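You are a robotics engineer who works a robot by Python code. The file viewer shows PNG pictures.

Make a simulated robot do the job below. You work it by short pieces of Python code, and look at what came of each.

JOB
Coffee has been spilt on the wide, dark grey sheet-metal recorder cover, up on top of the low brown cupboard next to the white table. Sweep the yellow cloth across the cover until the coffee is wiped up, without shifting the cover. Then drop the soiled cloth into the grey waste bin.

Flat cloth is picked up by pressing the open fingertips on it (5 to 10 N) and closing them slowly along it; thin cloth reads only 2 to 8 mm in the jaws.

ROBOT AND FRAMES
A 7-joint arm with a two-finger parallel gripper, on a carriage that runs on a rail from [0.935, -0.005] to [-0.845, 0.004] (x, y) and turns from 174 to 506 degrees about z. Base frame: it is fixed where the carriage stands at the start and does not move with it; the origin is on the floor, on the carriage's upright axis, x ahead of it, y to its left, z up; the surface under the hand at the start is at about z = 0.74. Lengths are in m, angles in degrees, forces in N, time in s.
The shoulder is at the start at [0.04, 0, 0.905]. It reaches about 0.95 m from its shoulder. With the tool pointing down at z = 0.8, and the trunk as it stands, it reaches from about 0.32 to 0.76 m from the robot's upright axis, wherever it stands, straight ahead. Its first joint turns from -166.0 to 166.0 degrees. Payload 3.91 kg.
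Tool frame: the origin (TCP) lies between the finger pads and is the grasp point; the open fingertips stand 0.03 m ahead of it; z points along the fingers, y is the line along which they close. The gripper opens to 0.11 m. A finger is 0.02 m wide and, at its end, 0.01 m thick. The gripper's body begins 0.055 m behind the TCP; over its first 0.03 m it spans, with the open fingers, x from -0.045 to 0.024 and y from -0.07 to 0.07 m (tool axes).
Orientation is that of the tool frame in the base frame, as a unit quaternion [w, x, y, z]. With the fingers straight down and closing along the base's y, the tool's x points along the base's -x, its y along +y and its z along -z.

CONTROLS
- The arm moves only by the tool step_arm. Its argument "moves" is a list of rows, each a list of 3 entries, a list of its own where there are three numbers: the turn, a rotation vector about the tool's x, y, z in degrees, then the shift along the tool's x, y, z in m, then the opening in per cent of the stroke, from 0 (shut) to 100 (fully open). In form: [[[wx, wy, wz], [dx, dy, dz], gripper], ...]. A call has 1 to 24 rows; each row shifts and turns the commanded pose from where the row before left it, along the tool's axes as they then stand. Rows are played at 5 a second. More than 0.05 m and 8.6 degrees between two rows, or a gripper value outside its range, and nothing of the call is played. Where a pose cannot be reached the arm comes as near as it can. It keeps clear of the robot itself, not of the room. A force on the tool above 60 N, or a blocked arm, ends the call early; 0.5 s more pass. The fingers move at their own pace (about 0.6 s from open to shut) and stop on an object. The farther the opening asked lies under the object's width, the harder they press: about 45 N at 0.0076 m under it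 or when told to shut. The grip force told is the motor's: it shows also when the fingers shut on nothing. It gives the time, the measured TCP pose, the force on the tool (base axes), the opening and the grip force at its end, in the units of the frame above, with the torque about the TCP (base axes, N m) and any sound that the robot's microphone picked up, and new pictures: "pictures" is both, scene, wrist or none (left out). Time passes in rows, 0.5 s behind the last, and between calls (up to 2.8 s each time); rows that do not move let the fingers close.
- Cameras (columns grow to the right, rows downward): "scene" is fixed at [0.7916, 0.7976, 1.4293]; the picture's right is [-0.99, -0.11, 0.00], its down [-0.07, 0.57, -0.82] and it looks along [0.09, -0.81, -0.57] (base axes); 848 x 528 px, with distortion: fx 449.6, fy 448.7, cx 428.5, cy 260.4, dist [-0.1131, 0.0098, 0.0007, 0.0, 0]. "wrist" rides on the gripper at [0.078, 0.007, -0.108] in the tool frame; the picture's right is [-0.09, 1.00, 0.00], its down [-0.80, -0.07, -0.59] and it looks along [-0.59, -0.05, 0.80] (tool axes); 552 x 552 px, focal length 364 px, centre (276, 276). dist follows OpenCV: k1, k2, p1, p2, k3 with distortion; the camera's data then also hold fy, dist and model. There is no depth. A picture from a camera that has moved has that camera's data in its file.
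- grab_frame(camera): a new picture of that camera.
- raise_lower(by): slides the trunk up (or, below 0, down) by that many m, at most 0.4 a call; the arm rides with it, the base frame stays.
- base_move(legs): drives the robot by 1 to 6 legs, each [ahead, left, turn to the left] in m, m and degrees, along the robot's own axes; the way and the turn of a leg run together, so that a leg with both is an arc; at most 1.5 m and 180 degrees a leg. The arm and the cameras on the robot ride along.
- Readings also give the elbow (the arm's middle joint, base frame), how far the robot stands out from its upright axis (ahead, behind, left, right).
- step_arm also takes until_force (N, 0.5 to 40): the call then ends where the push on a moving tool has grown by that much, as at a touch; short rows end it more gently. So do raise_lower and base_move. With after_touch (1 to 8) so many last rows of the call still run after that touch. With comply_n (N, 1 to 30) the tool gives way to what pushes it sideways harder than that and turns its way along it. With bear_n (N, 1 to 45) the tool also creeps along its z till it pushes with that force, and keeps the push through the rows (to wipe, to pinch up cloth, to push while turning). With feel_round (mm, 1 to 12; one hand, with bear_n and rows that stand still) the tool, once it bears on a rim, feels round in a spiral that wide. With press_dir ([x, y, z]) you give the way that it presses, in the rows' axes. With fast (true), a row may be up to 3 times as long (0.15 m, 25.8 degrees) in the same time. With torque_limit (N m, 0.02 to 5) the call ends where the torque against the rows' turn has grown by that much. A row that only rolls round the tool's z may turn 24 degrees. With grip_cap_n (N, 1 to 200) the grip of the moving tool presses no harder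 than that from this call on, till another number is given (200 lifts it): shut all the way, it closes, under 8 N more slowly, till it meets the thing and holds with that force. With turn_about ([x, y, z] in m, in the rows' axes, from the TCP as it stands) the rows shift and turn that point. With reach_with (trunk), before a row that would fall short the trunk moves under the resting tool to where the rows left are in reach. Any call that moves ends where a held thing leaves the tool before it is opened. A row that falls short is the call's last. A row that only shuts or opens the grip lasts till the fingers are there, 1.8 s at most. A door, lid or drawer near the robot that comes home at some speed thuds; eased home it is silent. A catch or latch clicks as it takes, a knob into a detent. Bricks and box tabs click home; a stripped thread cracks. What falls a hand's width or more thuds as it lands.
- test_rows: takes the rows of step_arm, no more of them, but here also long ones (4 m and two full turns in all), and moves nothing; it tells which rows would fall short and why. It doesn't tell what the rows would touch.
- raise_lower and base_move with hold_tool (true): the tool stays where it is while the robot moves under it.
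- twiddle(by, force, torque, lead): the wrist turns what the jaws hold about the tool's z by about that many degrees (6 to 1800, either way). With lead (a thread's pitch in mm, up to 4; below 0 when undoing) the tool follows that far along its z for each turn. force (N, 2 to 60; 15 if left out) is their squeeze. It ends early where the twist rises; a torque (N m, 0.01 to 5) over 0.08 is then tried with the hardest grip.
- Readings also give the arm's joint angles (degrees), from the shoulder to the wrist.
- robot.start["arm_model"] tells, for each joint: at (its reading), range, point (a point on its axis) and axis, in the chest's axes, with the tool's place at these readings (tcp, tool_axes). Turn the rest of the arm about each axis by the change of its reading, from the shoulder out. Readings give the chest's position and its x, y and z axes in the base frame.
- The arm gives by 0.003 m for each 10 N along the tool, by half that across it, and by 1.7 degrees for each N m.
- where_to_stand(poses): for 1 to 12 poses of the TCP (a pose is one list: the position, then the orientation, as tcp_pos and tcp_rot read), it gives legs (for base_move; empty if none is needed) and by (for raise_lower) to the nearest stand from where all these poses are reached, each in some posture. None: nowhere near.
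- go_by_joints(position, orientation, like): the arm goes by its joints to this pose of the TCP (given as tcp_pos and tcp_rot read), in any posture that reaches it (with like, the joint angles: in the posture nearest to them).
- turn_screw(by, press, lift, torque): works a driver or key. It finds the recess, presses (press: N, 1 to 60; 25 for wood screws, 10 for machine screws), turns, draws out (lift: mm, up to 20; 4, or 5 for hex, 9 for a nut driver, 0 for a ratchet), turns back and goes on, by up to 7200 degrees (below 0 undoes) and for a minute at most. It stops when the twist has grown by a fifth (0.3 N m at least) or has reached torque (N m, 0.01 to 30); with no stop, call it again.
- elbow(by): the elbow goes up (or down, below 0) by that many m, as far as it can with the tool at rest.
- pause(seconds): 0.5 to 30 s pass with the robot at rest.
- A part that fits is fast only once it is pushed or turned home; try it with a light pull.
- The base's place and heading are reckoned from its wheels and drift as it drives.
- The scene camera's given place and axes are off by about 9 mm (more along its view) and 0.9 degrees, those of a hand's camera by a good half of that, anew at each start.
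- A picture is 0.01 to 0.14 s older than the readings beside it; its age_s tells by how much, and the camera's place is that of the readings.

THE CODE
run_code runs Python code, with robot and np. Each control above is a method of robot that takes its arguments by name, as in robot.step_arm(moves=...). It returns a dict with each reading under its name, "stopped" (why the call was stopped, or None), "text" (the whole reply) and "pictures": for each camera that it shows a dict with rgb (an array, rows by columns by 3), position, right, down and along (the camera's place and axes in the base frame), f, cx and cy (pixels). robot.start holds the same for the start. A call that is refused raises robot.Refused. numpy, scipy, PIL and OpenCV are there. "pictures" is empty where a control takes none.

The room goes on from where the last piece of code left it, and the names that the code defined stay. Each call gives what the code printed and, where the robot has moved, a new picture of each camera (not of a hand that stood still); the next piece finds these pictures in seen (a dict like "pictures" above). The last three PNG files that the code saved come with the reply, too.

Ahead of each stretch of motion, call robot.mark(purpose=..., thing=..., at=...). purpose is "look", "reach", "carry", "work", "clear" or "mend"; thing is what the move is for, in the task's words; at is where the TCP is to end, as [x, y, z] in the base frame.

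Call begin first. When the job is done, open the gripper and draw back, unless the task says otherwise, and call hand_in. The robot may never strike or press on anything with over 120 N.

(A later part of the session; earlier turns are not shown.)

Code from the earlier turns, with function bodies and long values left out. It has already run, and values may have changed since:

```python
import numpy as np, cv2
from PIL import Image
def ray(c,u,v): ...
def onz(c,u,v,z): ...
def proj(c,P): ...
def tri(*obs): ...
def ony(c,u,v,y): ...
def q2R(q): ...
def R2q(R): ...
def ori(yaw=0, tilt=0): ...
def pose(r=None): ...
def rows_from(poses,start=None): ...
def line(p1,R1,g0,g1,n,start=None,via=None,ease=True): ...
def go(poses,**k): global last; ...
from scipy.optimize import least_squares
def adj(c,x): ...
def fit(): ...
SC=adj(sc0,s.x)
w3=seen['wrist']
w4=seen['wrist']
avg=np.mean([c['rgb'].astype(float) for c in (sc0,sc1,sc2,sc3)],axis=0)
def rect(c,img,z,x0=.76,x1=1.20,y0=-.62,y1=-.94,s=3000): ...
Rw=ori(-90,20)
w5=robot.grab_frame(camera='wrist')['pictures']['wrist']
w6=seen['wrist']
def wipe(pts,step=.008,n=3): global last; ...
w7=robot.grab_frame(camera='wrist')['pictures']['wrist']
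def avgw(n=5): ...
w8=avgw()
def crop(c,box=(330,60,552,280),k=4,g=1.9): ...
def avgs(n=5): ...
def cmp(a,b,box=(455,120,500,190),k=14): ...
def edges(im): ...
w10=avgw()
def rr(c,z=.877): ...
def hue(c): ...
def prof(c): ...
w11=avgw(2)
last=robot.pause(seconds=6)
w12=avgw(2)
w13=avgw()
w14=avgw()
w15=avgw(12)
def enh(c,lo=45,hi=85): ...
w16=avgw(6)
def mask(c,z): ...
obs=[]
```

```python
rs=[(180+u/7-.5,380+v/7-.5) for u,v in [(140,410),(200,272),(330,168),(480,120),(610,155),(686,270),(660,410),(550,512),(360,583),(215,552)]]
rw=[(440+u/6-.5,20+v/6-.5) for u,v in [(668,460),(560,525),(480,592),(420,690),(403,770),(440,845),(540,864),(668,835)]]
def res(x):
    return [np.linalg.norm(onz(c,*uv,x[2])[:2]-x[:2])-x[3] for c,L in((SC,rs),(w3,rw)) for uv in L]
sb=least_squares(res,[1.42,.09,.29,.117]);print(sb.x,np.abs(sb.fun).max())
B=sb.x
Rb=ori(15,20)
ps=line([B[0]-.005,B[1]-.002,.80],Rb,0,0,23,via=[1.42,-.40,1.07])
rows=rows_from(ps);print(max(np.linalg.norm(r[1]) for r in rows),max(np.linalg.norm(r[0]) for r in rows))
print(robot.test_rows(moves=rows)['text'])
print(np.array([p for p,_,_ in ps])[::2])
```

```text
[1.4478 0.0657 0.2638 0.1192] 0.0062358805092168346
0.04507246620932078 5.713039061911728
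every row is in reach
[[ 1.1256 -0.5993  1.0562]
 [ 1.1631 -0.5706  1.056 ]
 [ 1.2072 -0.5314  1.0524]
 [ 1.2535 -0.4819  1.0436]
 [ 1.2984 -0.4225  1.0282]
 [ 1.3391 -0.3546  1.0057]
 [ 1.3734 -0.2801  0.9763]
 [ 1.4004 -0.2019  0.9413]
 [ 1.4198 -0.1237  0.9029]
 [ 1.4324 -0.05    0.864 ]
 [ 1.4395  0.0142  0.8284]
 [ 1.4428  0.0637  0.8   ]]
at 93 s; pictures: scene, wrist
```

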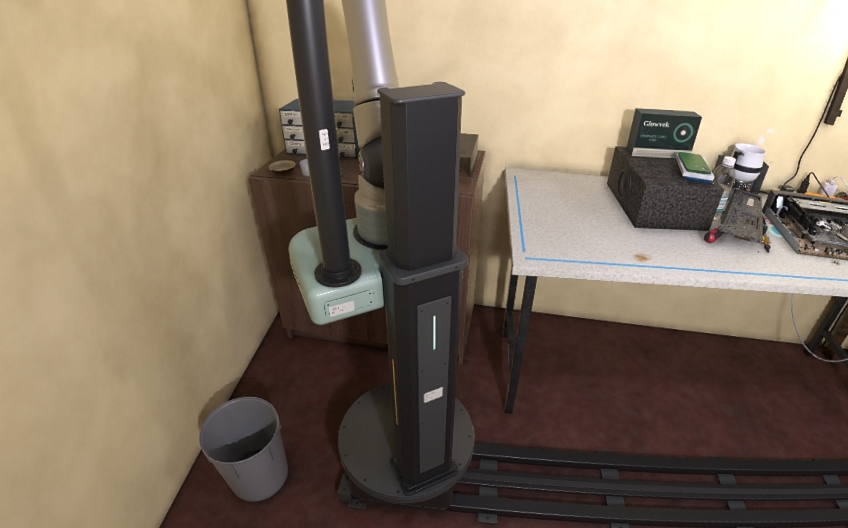

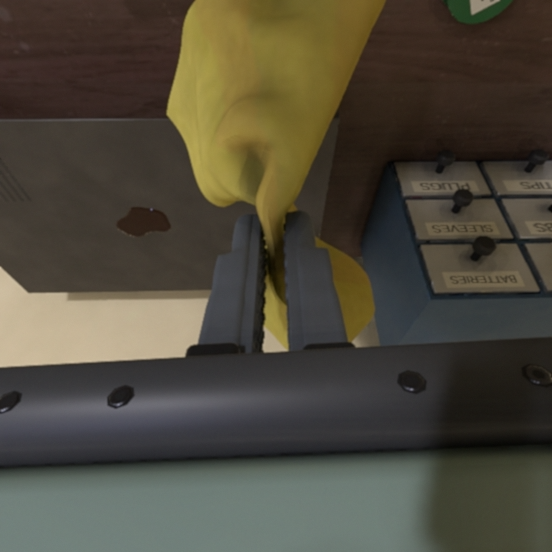

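```python
robot.mark(purpose='carry',thing='soiled yellow cloth',at=[1.443,.064,.33])
go(ps)
if last['stopped'] is None and last['finger_gap']>.004:
    last=robot.raise_lower(by=-.34);print(last['text'])
```

```text
time_s: 98.0
tcp_pos: [1.4408, 0.0638, 0.8035]
tcp_rot: [0.174, -0.128, 0.976, 0.021]
contact_force: [-0.6, -0.2, -0.1]
wrist_torque: [0.02, 0.02, -0.05]
finger_gap: 0.0078
grasp_force: 7.9
joint angles: [-71.0, 45.1, -0.9, 120.6, -14.1, -6.0, 11.4]
elbow: [1.2505, 0.0223, 1.334]
joints allow a turn about the tool's z of: [300.0, -180.0]
trunk travel left (down, up): [-0.54, 0.05]
robot x, y, heading: [0.9413, -0.0026, -58.5]
stands out: [0.258, 1.153, 0.489, 1.755]
chest position: [0.9392, -0.0051, 1.0949]
chest axes: [[0.5237, -0.8519, 0.0], [0.8519, 0.5237, 0.0002], [-0.0001, -0.0001, 1.0]]
time_s: 102.7
tcp_pos: [1.4416, 0.0642, 0.4651]
tcp_rot: [0.173, -0.131, 0.976, 0.022]
contact_force: [-0.1, -0.3, -0.7]
wrist_torque: [0.02, 0.0, 0.01]
finger_gap: 0.0078
grasp_force: 8.2
joint angles: [-70.9, 45.0, -0.9, 120.6, -16.4, -6.0, 13.3]
elbow: [1.2493, 0.0292, 0.9965]
trunk travel left (down, up): [-0.2, 0.39]
robot x, y, heading: [0.9413, -0.0026, -58.5]
stands out: [0.258, 1.153, 0.489, 1.755]
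chest position: [0.9387, -0.0051, 0.7548]
chest axes: [[0.5237, -0.8519, 0.0], [0.8519, 0.5237, 0.0], [0.0, 0.0, 1.0]]
at 103 s; pictures: scene, wrist
```

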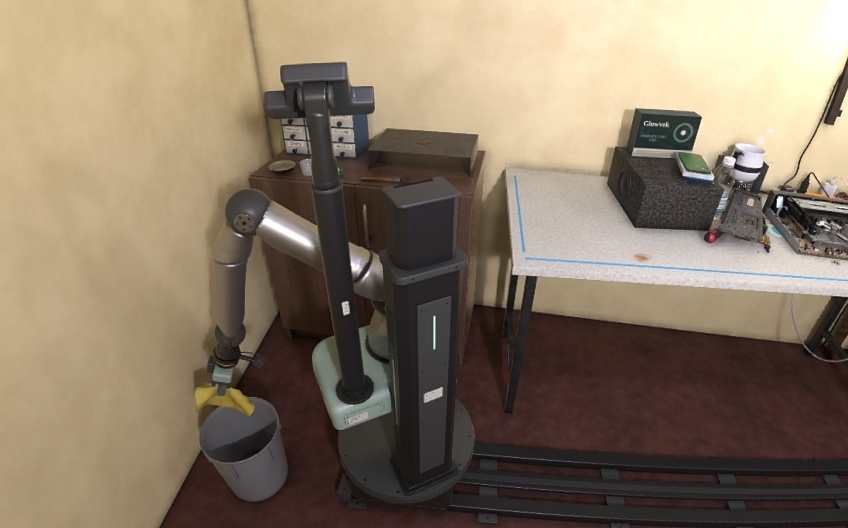

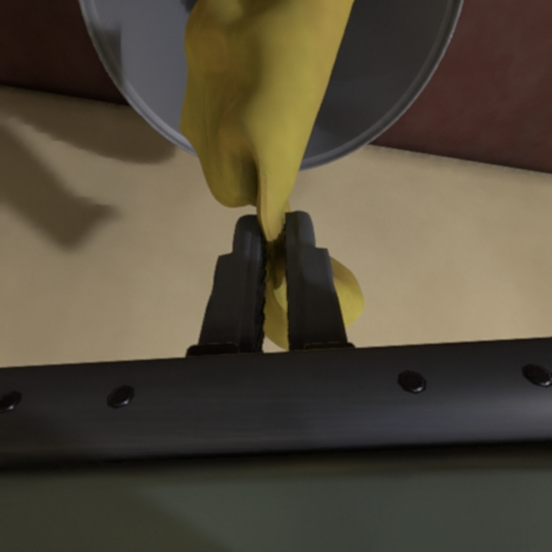

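```python
w17=avgw(3); sn=avgs(5)
rw2=[(81,5),(93,44),(128,100),(170,139),(310,167),(360,149),(410,108),(448,52),(462,5)]
def res(x):
    return [np.linalg.norm(onz(c,*uv,x[2])[:2]-x[:2])-x[3] for c,L in((SC,rs),(w17,rw2)) for uv in L]
sb=least_squares(res,B);print(sb.x,np.abs(sb.fun).max()); B=sb.x
print('cloth ends',ony(SC,195,400,.095),ony(SC,254,412,.04))
f=lambda im,b,k:cv2.resize(np.clip(im[b[1]:b[3],b[0]:b[2]]*1.3,0,255).astype(np.uint8),None,fx=k,fy=k,interpolation=cv2.INTER_CUBIC)
Image.fromarray(np.vstack([f(avg,(250,110,500,195),6),f(sn,(250,110,500,195),6)])).save('a.png')
Image.fromarray(f(sn*1.3,(170,330,310,510),6)).save('b.png')
```

```text
[1.4418 0.0699 0.2699 0.1191] 0.004602932937252335
cloth ends [1.5272 0.095  0.4181] [1.3943 0.04   0.3181]
at 103 s; pictures: a.png, b.png
```

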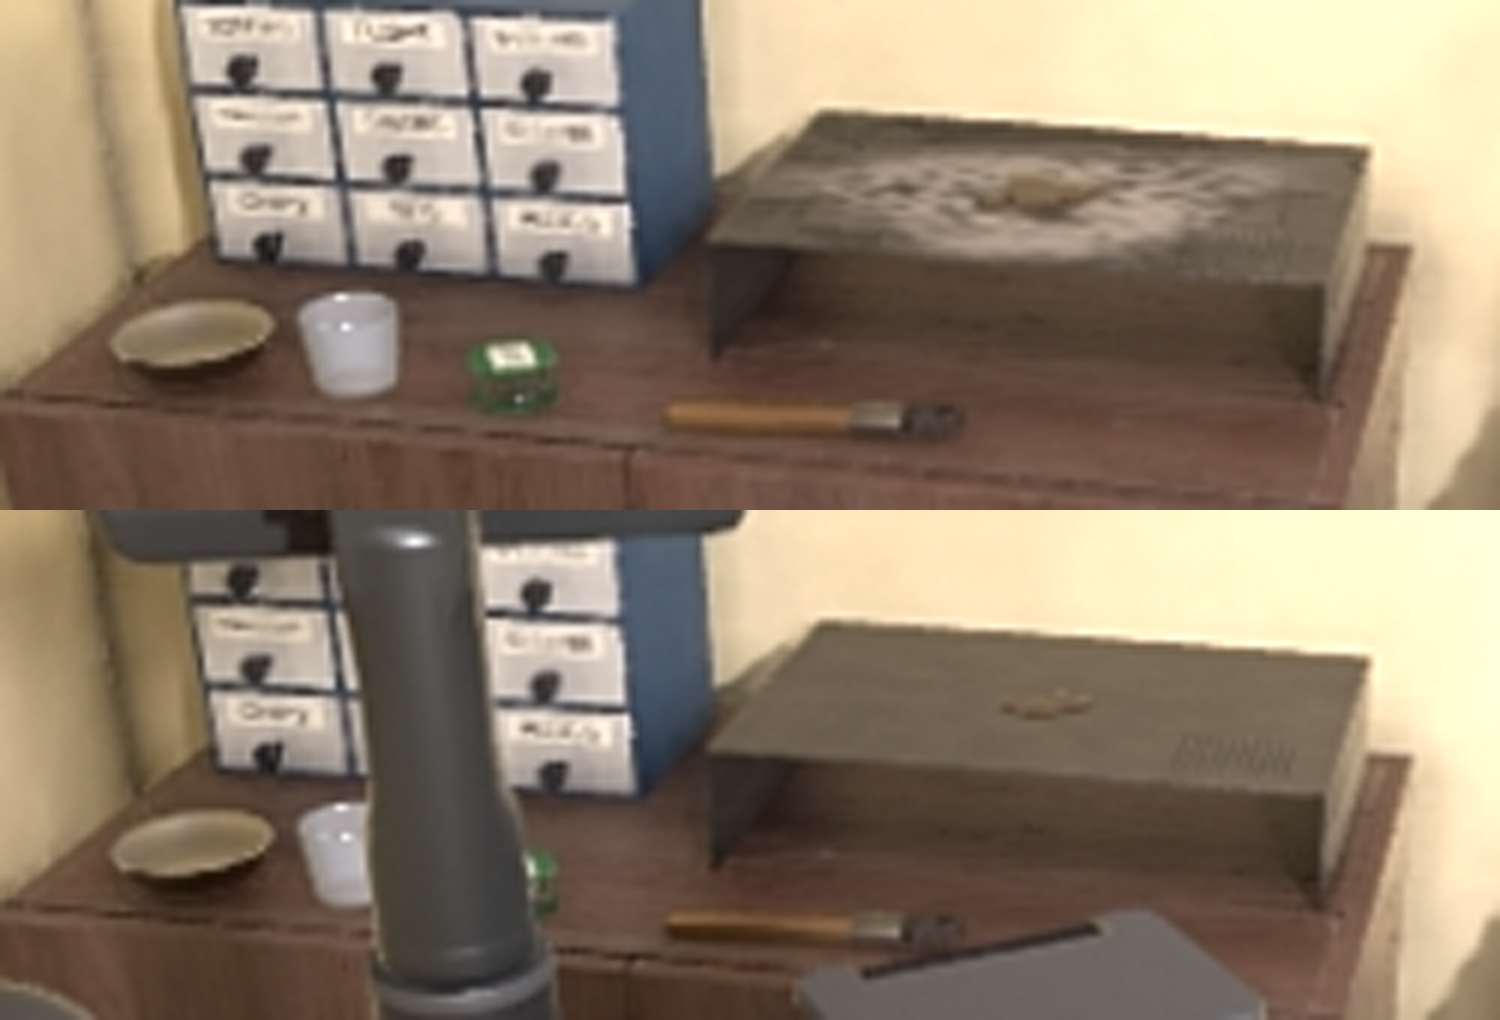

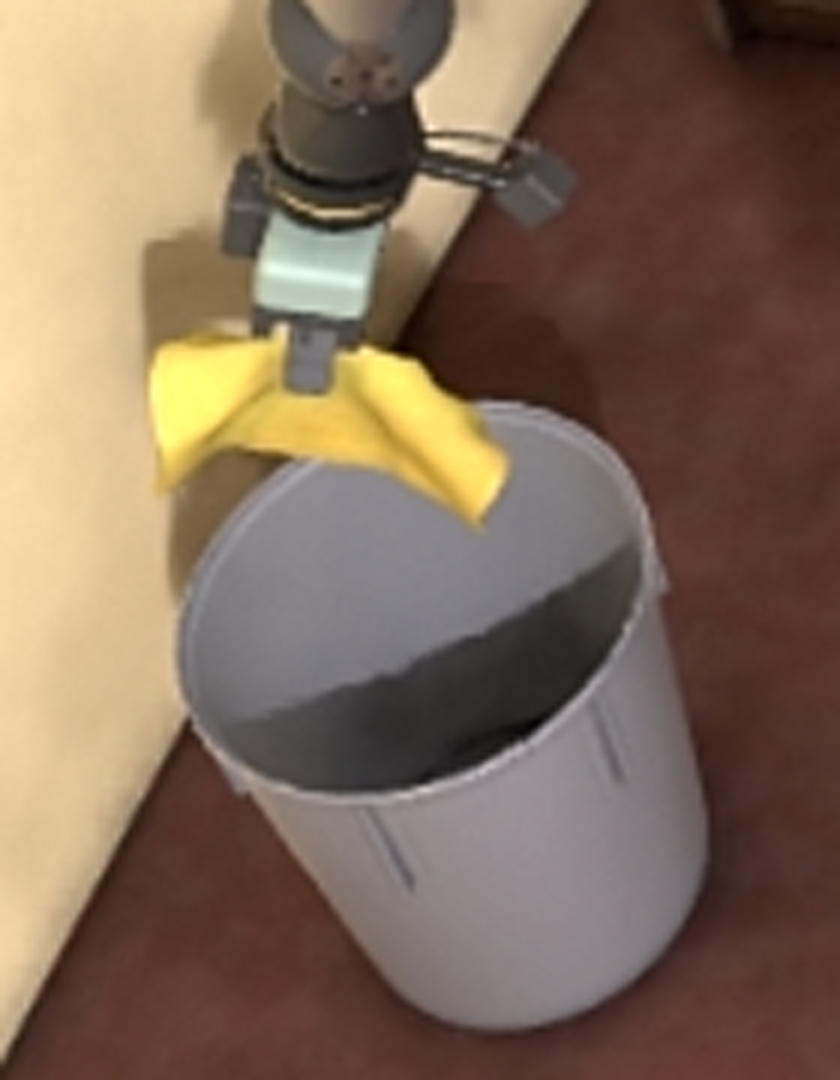

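```python
ps=line([1.428,.066,.305],Rb,0,0,7)
print(robot.test_rows(moves=rows_from(ps))['text'])
robot.mark(purpose='carry',thing='soiled yellow cloth',at=[1.428,.066,.305])
go(ps,pictures='scene')
Image.fromarray(f(last['pictures']['scene']['rgb']*1.3,(170,330,310,510),5)).save('a.png')
if last['stopped'] is None and np.linalg.norm(pose()[0]-[1.428,.066,.305])<.012:
    robot.mark(purpose='clear',thing='soiled yellow cloth',at=[1.36,.047,.46])
    p,R=pose()
    go([(p,R,85),(p,R,85),(p,R,85)]+line([1.36,.047,.46],ori(15,12),85,100,7,via=[1.42,.064,.42]))
```

```text
every row is in reach
time_s: 105.0
tcp_pos: [1.4288, 0.0669, 0.3031]
tcp_rot: [0.173, -0.127, 0.976, 0.024]
contact_force: [0.0, 0.2, -0.4]
wrist_torque: [0.01, 0.02, -0.06]
finger_gap: 0.0078
grasp_force: 7.6
joint angles: [-74.9, 69.2, -4.2, 110.4, -11.4, -20.0, 12.2]
elbow: [1.3138, 0.0643, 0.8539]
joints allow a turn about the tool's z of: [290.0, -110.0]
trunk travel left (down, up): [-0.2, 0.39]
robot x, y, heading: [0.9413, -0.0026, -58.5]
stands out: [0.249, 1.153, 0.48, 1.755]
chest position: [0.9388, -0.0051, 0.7549]
chest axes: [[0.5237, -0.8519, -0.0001], [0.8519, 0.5237, 0.0], [0.0, 0.0, 1.0]]
time_s: 108.1
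tcp_pos: [1.3599, 0.0456, 0.4618]
tcp_rot: [0.104, -0.129, 0.986, 0.012]
contact_force: [-1.0, 0.2, -0.4]
wrist_torque: [0.01, -0.01, 0.03]
finger_gap: 0.1101
grasp_force: 0.1
joint angles: [-71.0, 41.8, -0.9, 130.9, -13.8, -4.8, 11.0]
elbow: [1.2354, 0.0205, 1.0125]
joints allow a turn about the tool's z of: [270.0, -200.0]
trunk travel left (down, up): [-0.2, 0.39]
robot x, y, heading: [0.9414, -0.0026, -58.5]
stands out: [0.246, 1.153, 0.419, 1.755]
chest position: [0.9388, -0.0051, 0.7548]
chest axes: [[0.5237, -0.8519, 0.0], [0.8519, 0.5237, 0.0], [0.0, 0.0, 1.0]]
at 108 s; pictures: scene, wrist, a.png
```

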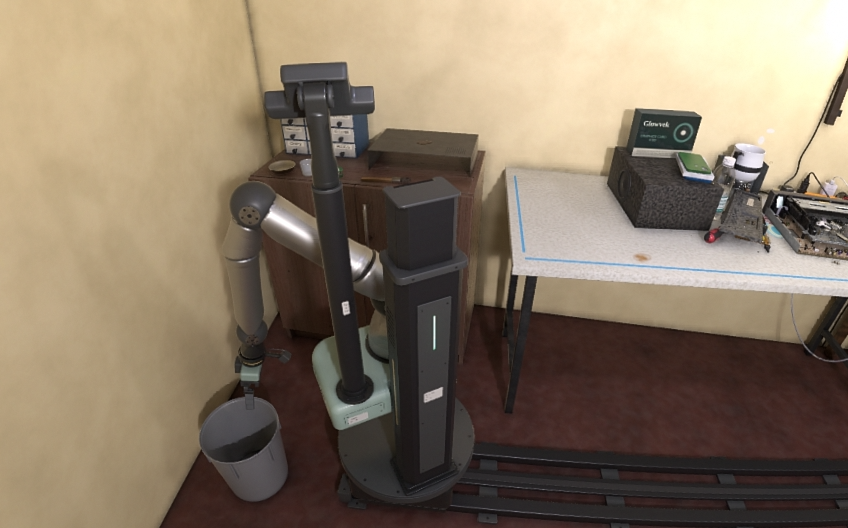

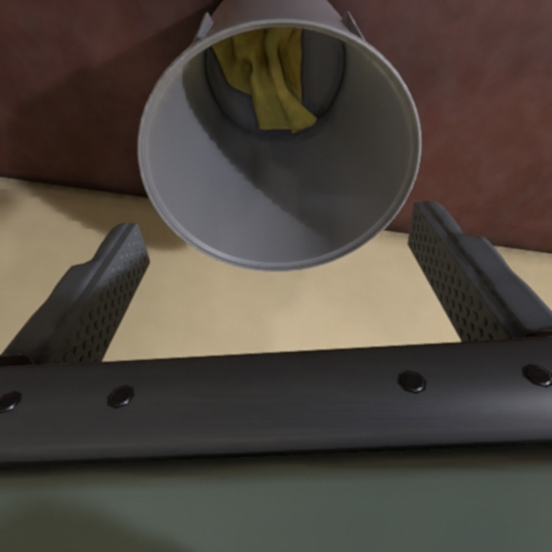

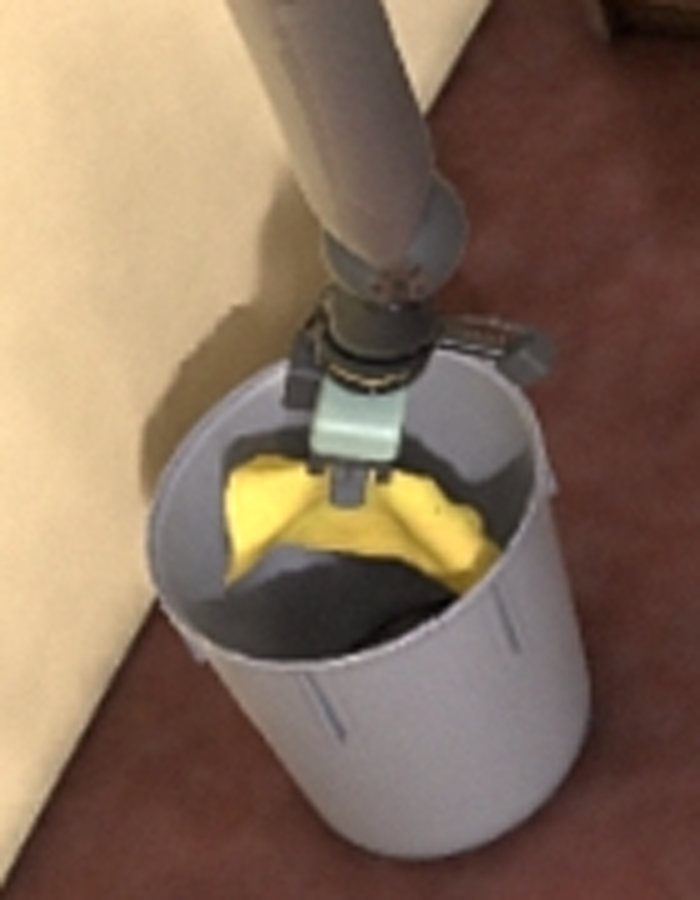

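Request:
hand_in()

```text
Handed in.
```

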